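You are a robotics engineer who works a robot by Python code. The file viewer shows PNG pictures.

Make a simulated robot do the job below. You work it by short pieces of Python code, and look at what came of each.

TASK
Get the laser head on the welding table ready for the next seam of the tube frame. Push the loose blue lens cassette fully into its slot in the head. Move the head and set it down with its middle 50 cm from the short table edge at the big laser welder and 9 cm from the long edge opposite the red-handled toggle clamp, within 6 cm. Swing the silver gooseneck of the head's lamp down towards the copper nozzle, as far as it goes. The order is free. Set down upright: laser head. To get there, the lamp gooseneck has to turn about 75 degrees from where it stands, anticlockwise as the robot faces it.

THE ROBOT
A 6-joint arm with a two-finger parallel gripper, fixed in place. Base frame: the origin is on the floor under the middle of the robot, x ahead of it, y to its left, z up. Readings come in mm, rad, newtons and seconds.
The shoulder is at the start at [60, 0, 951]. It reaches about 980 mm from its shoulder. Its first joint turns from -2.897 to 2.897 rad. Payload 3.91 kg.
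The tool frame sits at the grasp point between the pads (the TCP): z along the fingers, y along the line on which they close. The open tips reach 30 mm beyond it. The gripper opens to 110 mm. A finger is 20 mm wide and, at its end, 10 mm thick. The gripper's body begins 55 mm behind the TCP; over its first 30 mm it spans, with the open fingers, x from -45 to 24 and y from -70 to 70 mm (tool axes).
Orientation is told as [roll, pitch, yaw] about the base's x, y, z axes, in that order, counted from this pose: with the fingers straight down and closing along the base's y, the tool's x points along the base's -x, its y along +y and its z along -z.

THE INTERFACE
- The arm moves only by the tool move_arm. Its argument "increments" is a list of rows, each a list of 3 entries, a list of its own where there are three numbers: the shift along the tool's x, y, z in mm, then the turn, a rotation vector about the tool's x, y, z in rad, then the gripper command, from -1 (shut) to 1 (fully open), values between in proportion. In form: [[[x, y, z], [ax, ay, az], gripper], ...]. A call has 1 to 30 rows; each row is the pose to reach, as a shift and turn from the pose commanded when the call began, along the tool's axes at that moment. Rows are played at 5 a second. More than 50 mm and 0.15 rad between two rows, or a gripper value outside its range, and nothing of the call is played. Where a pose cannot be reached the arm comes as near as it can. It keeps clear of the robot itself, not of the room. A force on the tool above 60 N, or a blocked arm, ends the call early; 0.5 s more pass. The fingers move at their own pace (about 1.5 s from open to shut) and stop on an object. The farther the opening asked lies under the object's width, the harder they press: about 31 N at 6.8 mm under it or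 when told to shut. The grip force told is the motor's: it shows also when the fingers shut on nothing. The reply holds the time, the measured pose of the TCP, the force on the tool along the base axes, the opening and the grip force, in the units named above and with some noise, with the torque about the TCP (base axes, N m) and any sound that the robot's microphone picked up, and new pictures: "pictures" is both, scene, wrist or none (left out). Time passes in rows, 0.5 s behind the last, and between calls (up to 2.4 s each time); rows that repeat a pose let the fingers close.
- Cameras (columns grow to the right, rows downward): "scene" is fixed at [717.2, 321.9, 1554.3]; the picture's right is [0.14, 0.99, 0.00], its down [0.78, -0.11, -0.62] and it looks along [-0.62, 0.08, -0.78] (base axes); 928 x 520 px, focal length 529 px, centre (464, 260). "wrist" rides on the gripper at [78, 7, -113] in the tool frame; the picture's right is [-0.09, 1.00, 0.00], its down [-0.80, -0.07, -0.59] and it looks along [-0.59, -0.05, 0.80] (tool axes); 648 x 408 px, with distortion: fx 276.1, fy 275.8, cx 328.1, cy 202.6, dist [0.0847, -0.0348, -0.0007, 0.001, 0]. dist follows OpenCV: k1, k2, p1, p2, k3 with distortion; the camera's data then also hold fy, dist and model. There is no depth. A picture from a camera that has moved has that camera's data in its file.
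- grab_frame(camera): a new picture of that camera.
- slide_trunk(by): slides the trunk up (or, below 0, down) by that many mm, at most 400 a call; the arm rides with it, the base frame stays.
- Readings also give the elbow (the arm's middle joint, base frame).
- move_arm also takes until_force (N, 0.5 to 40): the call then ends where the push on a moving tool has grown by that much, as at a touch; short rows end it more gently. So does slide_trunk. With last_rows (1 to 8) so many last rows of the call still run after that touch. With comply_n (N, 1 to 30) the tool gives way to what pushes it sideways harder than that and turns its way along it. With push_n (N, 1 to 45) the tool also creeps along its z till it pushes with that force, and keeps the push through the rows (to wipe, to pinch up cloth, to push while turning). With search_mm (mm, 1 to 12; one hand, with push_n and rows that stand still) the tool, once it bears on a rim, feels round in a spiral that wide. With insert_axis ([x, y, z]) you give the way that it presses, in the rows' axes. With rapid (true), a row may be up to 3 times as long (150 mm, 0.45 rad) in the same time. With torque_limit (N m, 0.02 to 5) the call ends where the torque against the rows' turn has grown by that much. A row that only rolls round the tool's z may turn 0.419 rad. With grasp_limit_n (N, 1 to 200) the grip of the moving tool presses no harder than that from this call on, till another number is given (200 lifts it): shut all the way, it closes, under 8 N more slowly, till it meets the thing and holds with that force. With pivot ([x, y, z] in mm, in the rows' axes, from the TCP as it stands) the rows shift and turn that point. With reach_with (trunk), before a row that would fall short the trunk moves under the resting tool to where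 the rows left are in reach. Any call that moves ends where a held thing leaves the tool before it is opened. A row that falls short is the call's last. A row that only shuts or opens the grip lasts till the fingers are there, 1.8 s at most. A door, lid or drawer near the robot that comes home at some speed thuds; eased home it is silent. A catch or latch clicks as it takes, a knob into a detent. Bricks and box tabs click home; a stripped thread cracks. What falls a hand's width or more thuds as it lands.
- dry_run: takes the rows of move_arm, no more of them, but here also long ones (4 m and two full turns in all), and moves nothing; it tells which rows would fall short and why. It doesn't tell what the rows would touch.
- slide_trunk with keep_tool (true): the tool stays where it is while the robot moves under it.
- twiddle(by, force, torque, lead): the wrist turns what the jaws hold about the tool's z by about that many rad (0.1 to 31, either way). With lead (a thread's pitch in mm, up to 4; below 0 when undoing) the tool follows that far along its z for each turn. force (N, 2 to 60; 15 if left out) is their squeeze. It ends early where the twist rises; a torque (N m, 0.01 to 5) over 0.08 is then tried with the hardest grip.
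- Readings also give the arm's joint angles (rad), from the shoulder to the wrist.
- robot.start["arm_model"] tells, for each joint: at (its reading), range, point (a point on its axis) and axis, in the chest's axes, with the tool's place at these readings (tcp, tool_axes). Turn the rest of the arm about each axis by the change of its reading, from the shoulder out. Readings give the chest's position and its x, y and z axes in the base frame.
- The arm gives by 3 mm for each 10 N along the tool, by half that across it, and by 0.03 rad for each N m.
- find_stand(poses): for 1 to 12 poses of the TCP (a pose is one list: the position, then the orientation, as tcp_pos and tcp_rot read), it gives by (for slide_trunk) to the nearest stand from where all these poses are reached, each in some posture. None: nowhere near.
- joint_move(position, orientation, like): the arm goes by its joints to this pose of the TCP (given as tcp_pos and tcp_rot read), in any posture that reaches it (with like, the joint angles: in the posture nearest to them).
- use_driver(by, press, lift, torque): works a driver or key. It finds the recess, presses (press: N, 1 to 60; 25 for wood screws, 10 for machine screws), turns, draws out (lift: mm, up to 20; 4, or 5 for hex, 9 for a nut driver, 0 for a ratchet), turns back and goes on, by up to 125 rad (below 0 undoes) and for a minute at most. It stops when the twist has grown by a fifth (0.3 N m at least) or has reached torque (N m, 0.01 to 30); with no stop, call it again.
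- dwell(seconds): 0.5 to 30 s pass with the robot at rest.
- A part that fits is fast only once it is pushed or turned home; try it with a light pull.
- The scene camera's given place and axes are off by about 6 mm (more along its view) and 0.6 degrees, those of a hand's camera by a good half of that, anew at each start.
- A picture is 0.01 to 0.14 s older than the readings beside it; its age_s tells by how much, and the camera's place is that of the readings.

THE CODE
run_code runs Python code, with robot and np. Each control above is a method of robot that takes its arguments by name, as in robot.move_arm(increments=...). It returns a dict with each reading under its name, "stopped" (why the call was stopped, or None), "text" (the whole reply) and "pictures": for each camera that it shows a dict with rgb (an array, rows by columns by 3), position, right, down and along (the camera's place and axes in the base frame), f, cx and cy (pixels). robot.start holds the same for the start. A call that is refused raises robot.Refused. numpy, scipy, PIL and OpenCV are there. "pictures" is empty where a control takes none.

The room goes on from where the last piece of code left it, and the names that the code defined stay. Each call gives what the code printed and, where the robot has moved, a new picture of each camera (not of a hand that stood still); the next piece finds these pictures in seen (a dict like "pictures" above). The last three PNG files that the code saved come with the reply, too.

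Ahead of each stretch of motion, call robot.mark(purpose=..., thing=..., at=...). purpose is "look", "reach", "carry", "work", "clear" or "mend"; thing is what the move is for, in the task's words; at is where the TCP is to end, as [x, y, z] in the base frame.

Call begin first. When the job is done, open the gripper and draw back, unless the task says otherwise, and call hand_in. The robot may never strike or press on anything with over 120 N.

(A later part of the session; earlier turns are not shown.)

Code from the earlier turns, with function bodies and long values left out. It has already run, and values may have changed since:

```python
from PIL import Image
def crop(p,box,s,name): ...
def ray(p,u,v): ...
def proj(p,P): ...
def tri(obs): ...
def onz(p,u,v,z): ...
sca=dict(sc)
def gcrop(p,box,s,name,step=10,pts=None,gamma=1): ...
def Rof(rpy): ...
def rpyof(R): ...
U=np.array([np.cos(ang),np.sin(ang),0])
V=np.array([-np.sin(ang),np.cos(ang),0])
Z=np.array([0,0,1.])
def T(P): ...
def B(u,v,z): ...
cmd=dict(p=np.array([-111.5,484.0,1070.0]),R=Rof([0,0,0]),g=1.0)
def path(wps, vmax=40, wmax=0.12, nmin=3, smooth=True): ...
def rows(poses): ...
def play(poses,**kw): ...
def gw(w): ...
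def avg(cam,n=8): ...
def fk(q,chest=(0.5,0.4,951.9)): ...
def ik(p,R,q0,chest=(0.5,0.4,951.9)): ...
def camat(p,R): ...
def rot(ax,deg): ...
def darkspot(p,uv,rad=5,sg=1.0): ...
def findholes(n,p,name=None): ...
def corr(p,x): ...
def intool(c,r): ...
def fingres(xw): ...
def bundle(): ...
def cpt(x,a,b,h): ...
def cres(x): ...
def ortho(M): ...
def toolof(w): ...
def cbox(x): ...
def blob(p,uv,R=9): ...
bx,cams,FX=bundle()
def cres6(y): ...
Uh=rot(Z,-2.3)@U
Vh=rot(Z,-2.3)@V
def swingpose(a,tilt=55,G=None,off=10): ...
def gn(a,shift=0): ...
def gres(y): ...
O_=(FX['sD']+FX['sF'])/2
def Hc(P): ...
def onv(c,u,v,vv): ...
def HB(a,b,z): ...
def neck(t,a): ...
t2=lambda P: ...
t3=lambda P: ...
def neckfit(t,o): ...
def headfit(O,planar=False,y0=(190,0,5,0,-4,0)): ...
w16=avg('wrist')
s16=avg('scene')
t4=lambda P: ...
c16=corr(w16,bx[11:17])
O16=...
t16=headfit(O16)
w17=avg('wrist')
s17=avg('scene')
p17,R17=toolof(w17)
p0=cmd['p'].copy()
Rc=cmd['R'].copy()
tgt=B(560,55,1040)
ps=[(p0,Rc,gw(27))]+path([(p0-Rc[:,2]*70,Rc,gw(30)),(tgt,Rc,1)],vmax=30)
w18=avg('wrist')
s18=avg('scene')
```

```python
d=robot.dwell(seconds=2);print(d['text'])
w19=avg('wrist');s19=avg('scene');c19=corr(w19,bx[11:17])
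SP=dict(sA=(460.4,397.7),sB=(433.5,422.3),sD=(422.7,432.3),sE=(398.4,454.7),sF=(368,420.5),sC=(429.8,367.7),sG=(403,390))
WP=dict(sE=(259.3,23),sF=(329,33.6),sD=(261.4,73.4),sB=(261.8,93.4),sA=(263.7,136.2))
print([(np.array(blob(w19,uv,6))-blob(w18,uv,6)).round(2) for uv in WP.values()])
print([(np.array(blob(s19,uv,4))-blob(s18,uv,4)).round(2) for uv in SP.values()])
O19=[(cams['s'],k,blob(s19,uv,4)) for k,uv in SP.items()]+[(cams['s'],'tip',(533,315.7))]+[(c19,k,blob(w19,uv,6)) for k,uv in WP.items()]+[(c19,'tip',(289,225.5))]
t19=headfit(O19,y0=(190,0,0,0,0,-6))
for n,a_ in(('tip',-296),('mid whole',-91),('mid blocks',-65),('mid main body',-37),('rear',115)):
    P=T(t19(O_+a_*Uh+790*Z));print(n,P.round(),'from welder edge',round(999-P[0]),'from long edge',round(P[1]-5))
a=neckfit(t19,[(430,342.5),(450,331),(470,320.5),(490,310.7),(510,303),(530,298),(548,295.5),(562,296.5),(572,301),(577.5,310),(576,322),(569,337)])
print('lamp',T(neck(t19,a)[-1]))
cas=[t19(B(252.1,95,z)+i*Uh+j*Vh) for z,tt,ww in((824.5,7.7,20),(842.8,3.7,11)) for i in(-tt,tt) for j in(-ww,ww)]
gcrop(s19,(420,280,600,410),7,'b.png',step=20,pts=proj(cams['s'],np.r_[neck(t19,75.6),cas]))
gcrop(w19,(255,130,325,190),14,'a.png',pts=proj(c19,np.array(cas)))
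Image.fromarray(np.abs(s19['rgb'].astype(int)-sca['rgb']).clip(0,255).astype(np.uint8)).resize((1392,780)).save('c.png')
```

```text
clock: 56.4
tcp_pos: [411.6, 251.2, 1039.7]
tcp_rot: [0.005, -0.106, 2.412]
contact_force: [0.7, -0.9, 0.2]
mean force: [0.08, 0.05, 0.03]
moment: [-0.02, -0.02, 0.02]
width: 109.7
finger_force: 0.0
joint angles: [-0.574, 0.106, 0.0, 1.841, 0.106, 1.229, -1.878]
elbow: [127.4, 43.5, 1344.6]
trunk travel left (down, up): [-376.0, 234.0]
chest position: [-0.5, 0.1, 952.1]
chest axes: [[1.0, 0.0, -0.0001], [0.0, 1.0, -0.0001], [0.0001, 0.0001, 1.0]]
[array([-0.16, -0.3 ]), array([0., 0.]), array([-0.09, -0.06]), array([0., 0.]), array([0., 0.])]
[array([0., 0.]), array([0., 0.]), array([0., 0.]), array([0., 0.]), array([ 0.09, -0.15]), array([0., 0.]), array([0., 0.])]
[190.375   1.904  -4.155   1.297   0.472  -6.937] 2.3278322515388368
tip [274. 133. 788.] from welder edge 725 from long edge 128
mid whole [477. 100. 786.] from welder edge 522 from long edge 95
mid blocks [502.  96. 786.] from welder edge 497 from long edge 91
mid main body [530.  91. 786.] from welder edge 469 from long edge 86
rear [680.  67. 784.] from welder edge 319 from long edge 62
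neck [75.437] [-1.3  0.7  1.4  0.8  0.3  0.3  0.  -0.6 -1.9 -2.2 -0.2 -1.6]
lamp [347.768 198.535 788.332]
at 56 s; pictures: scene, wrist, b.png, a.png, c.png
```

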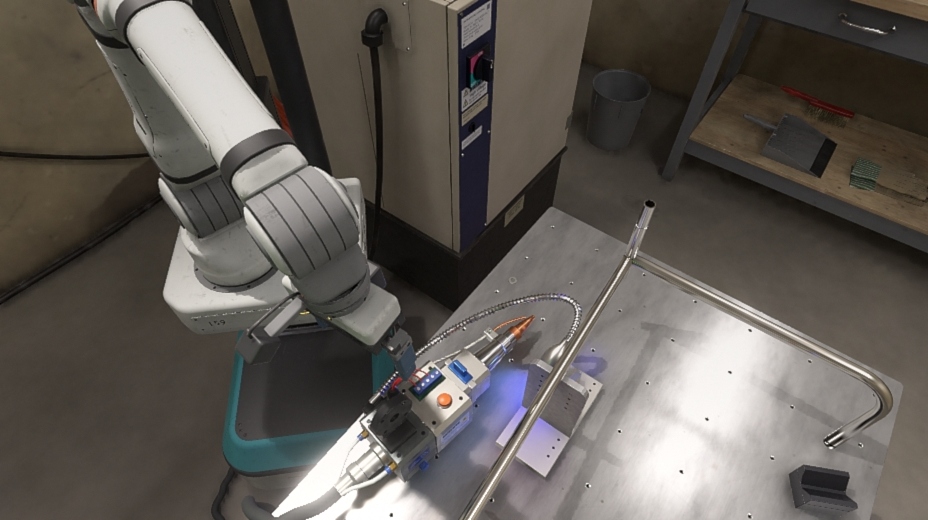

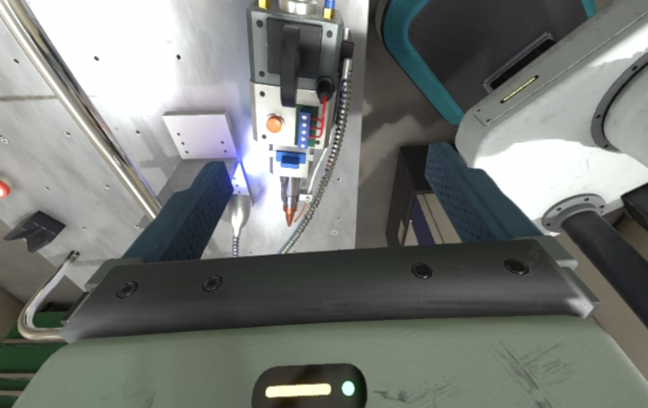

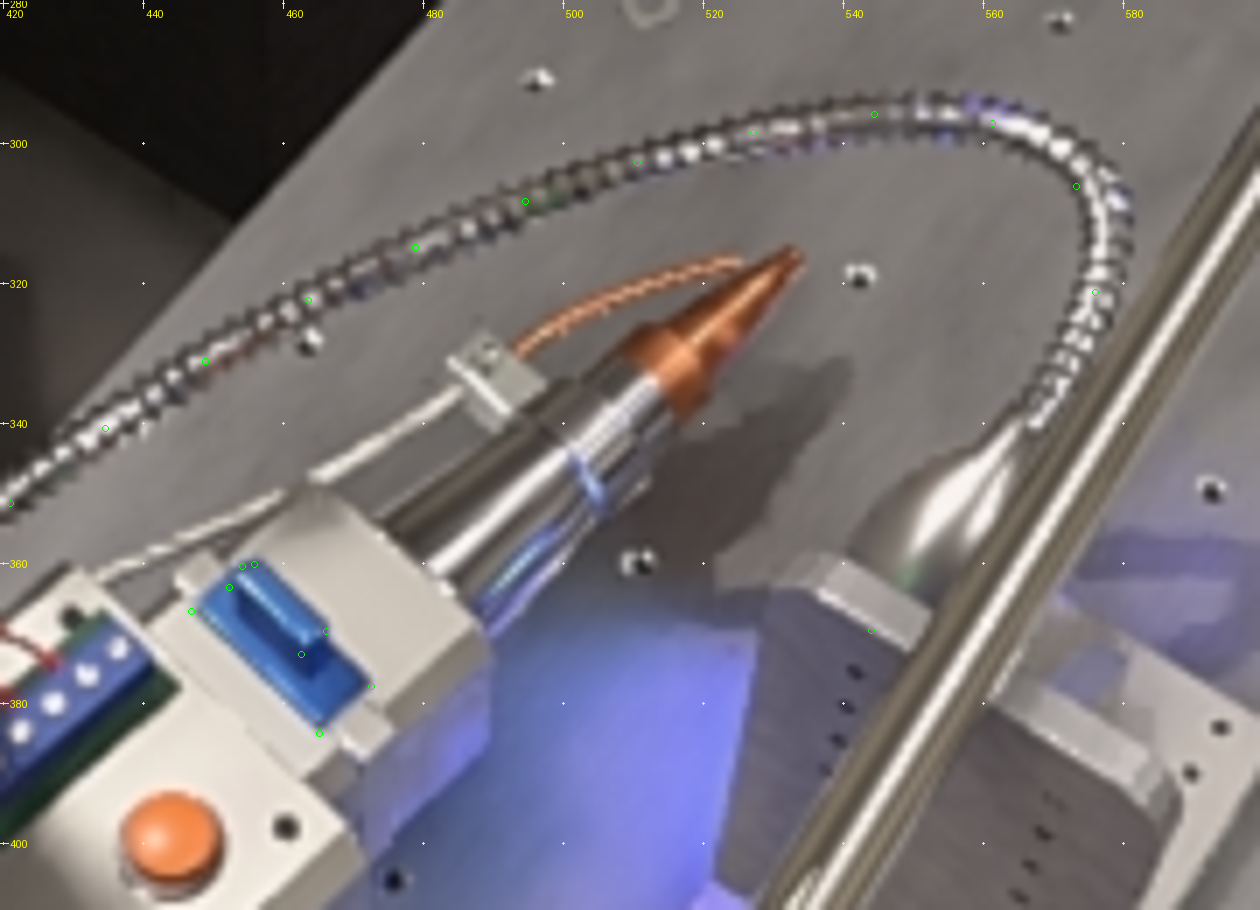

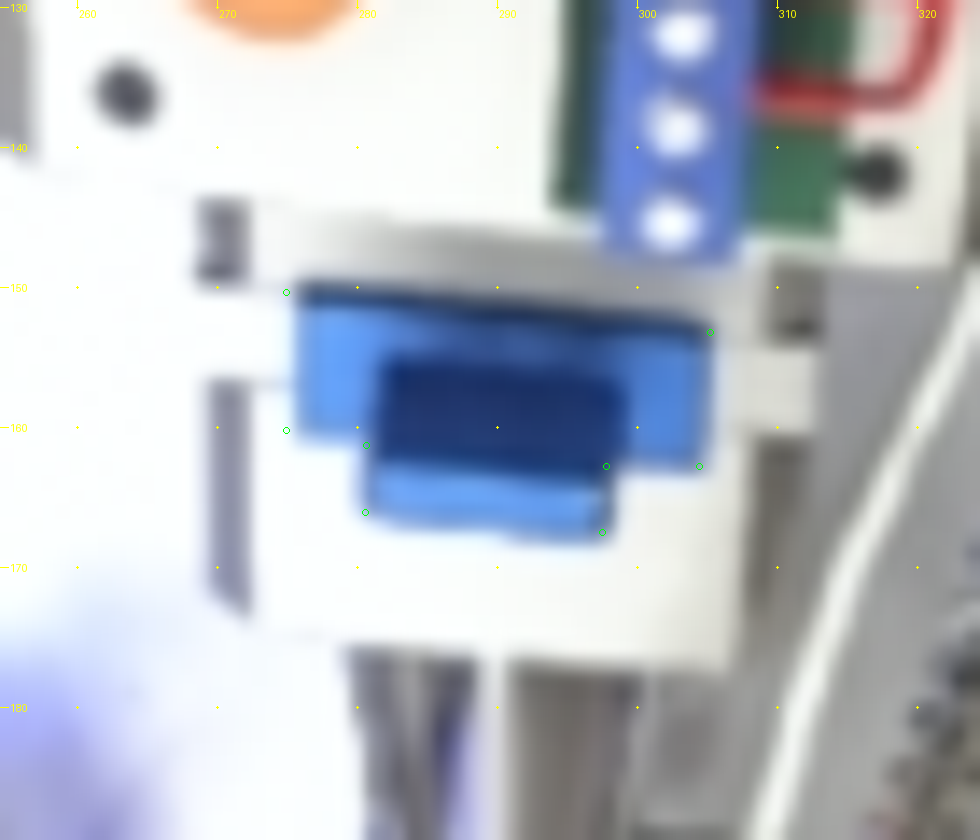

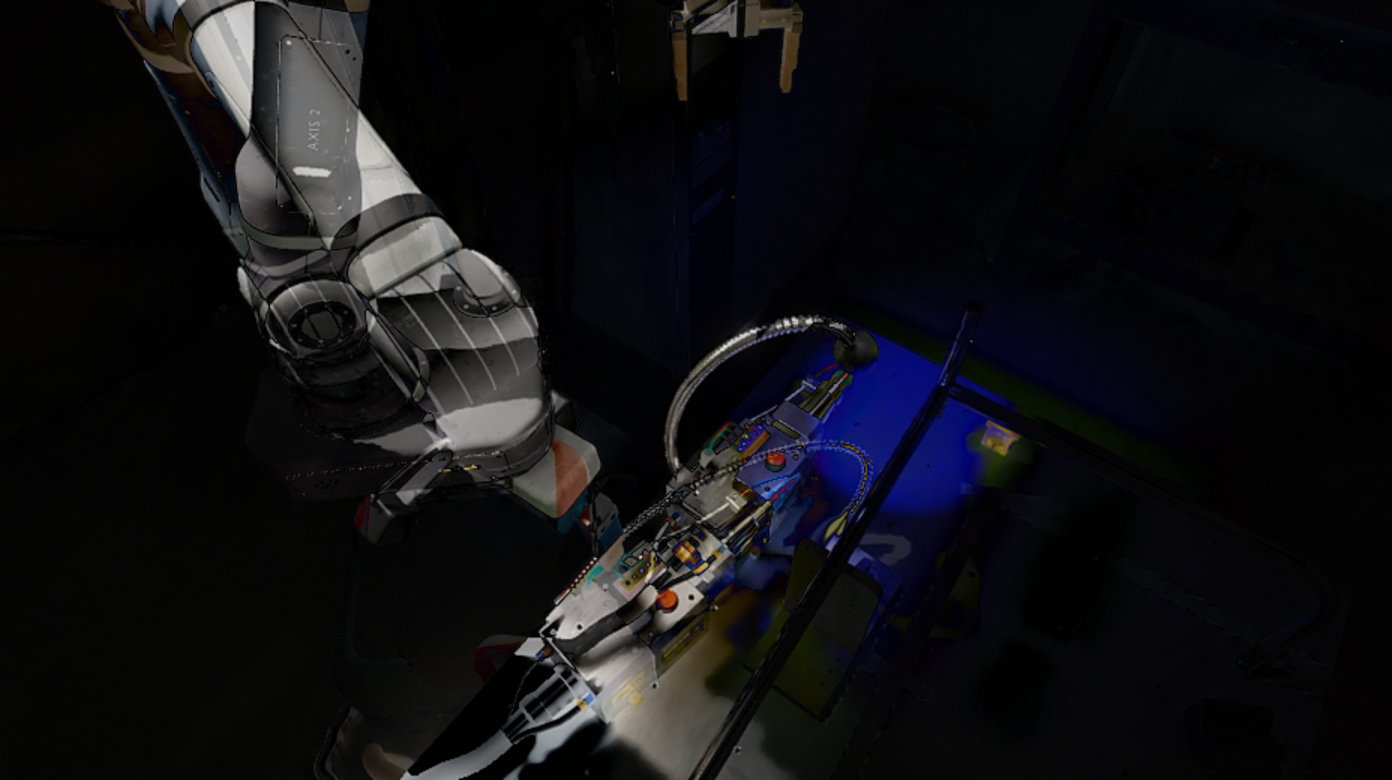

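Request:
hand_in()

```text
Handed in.
```

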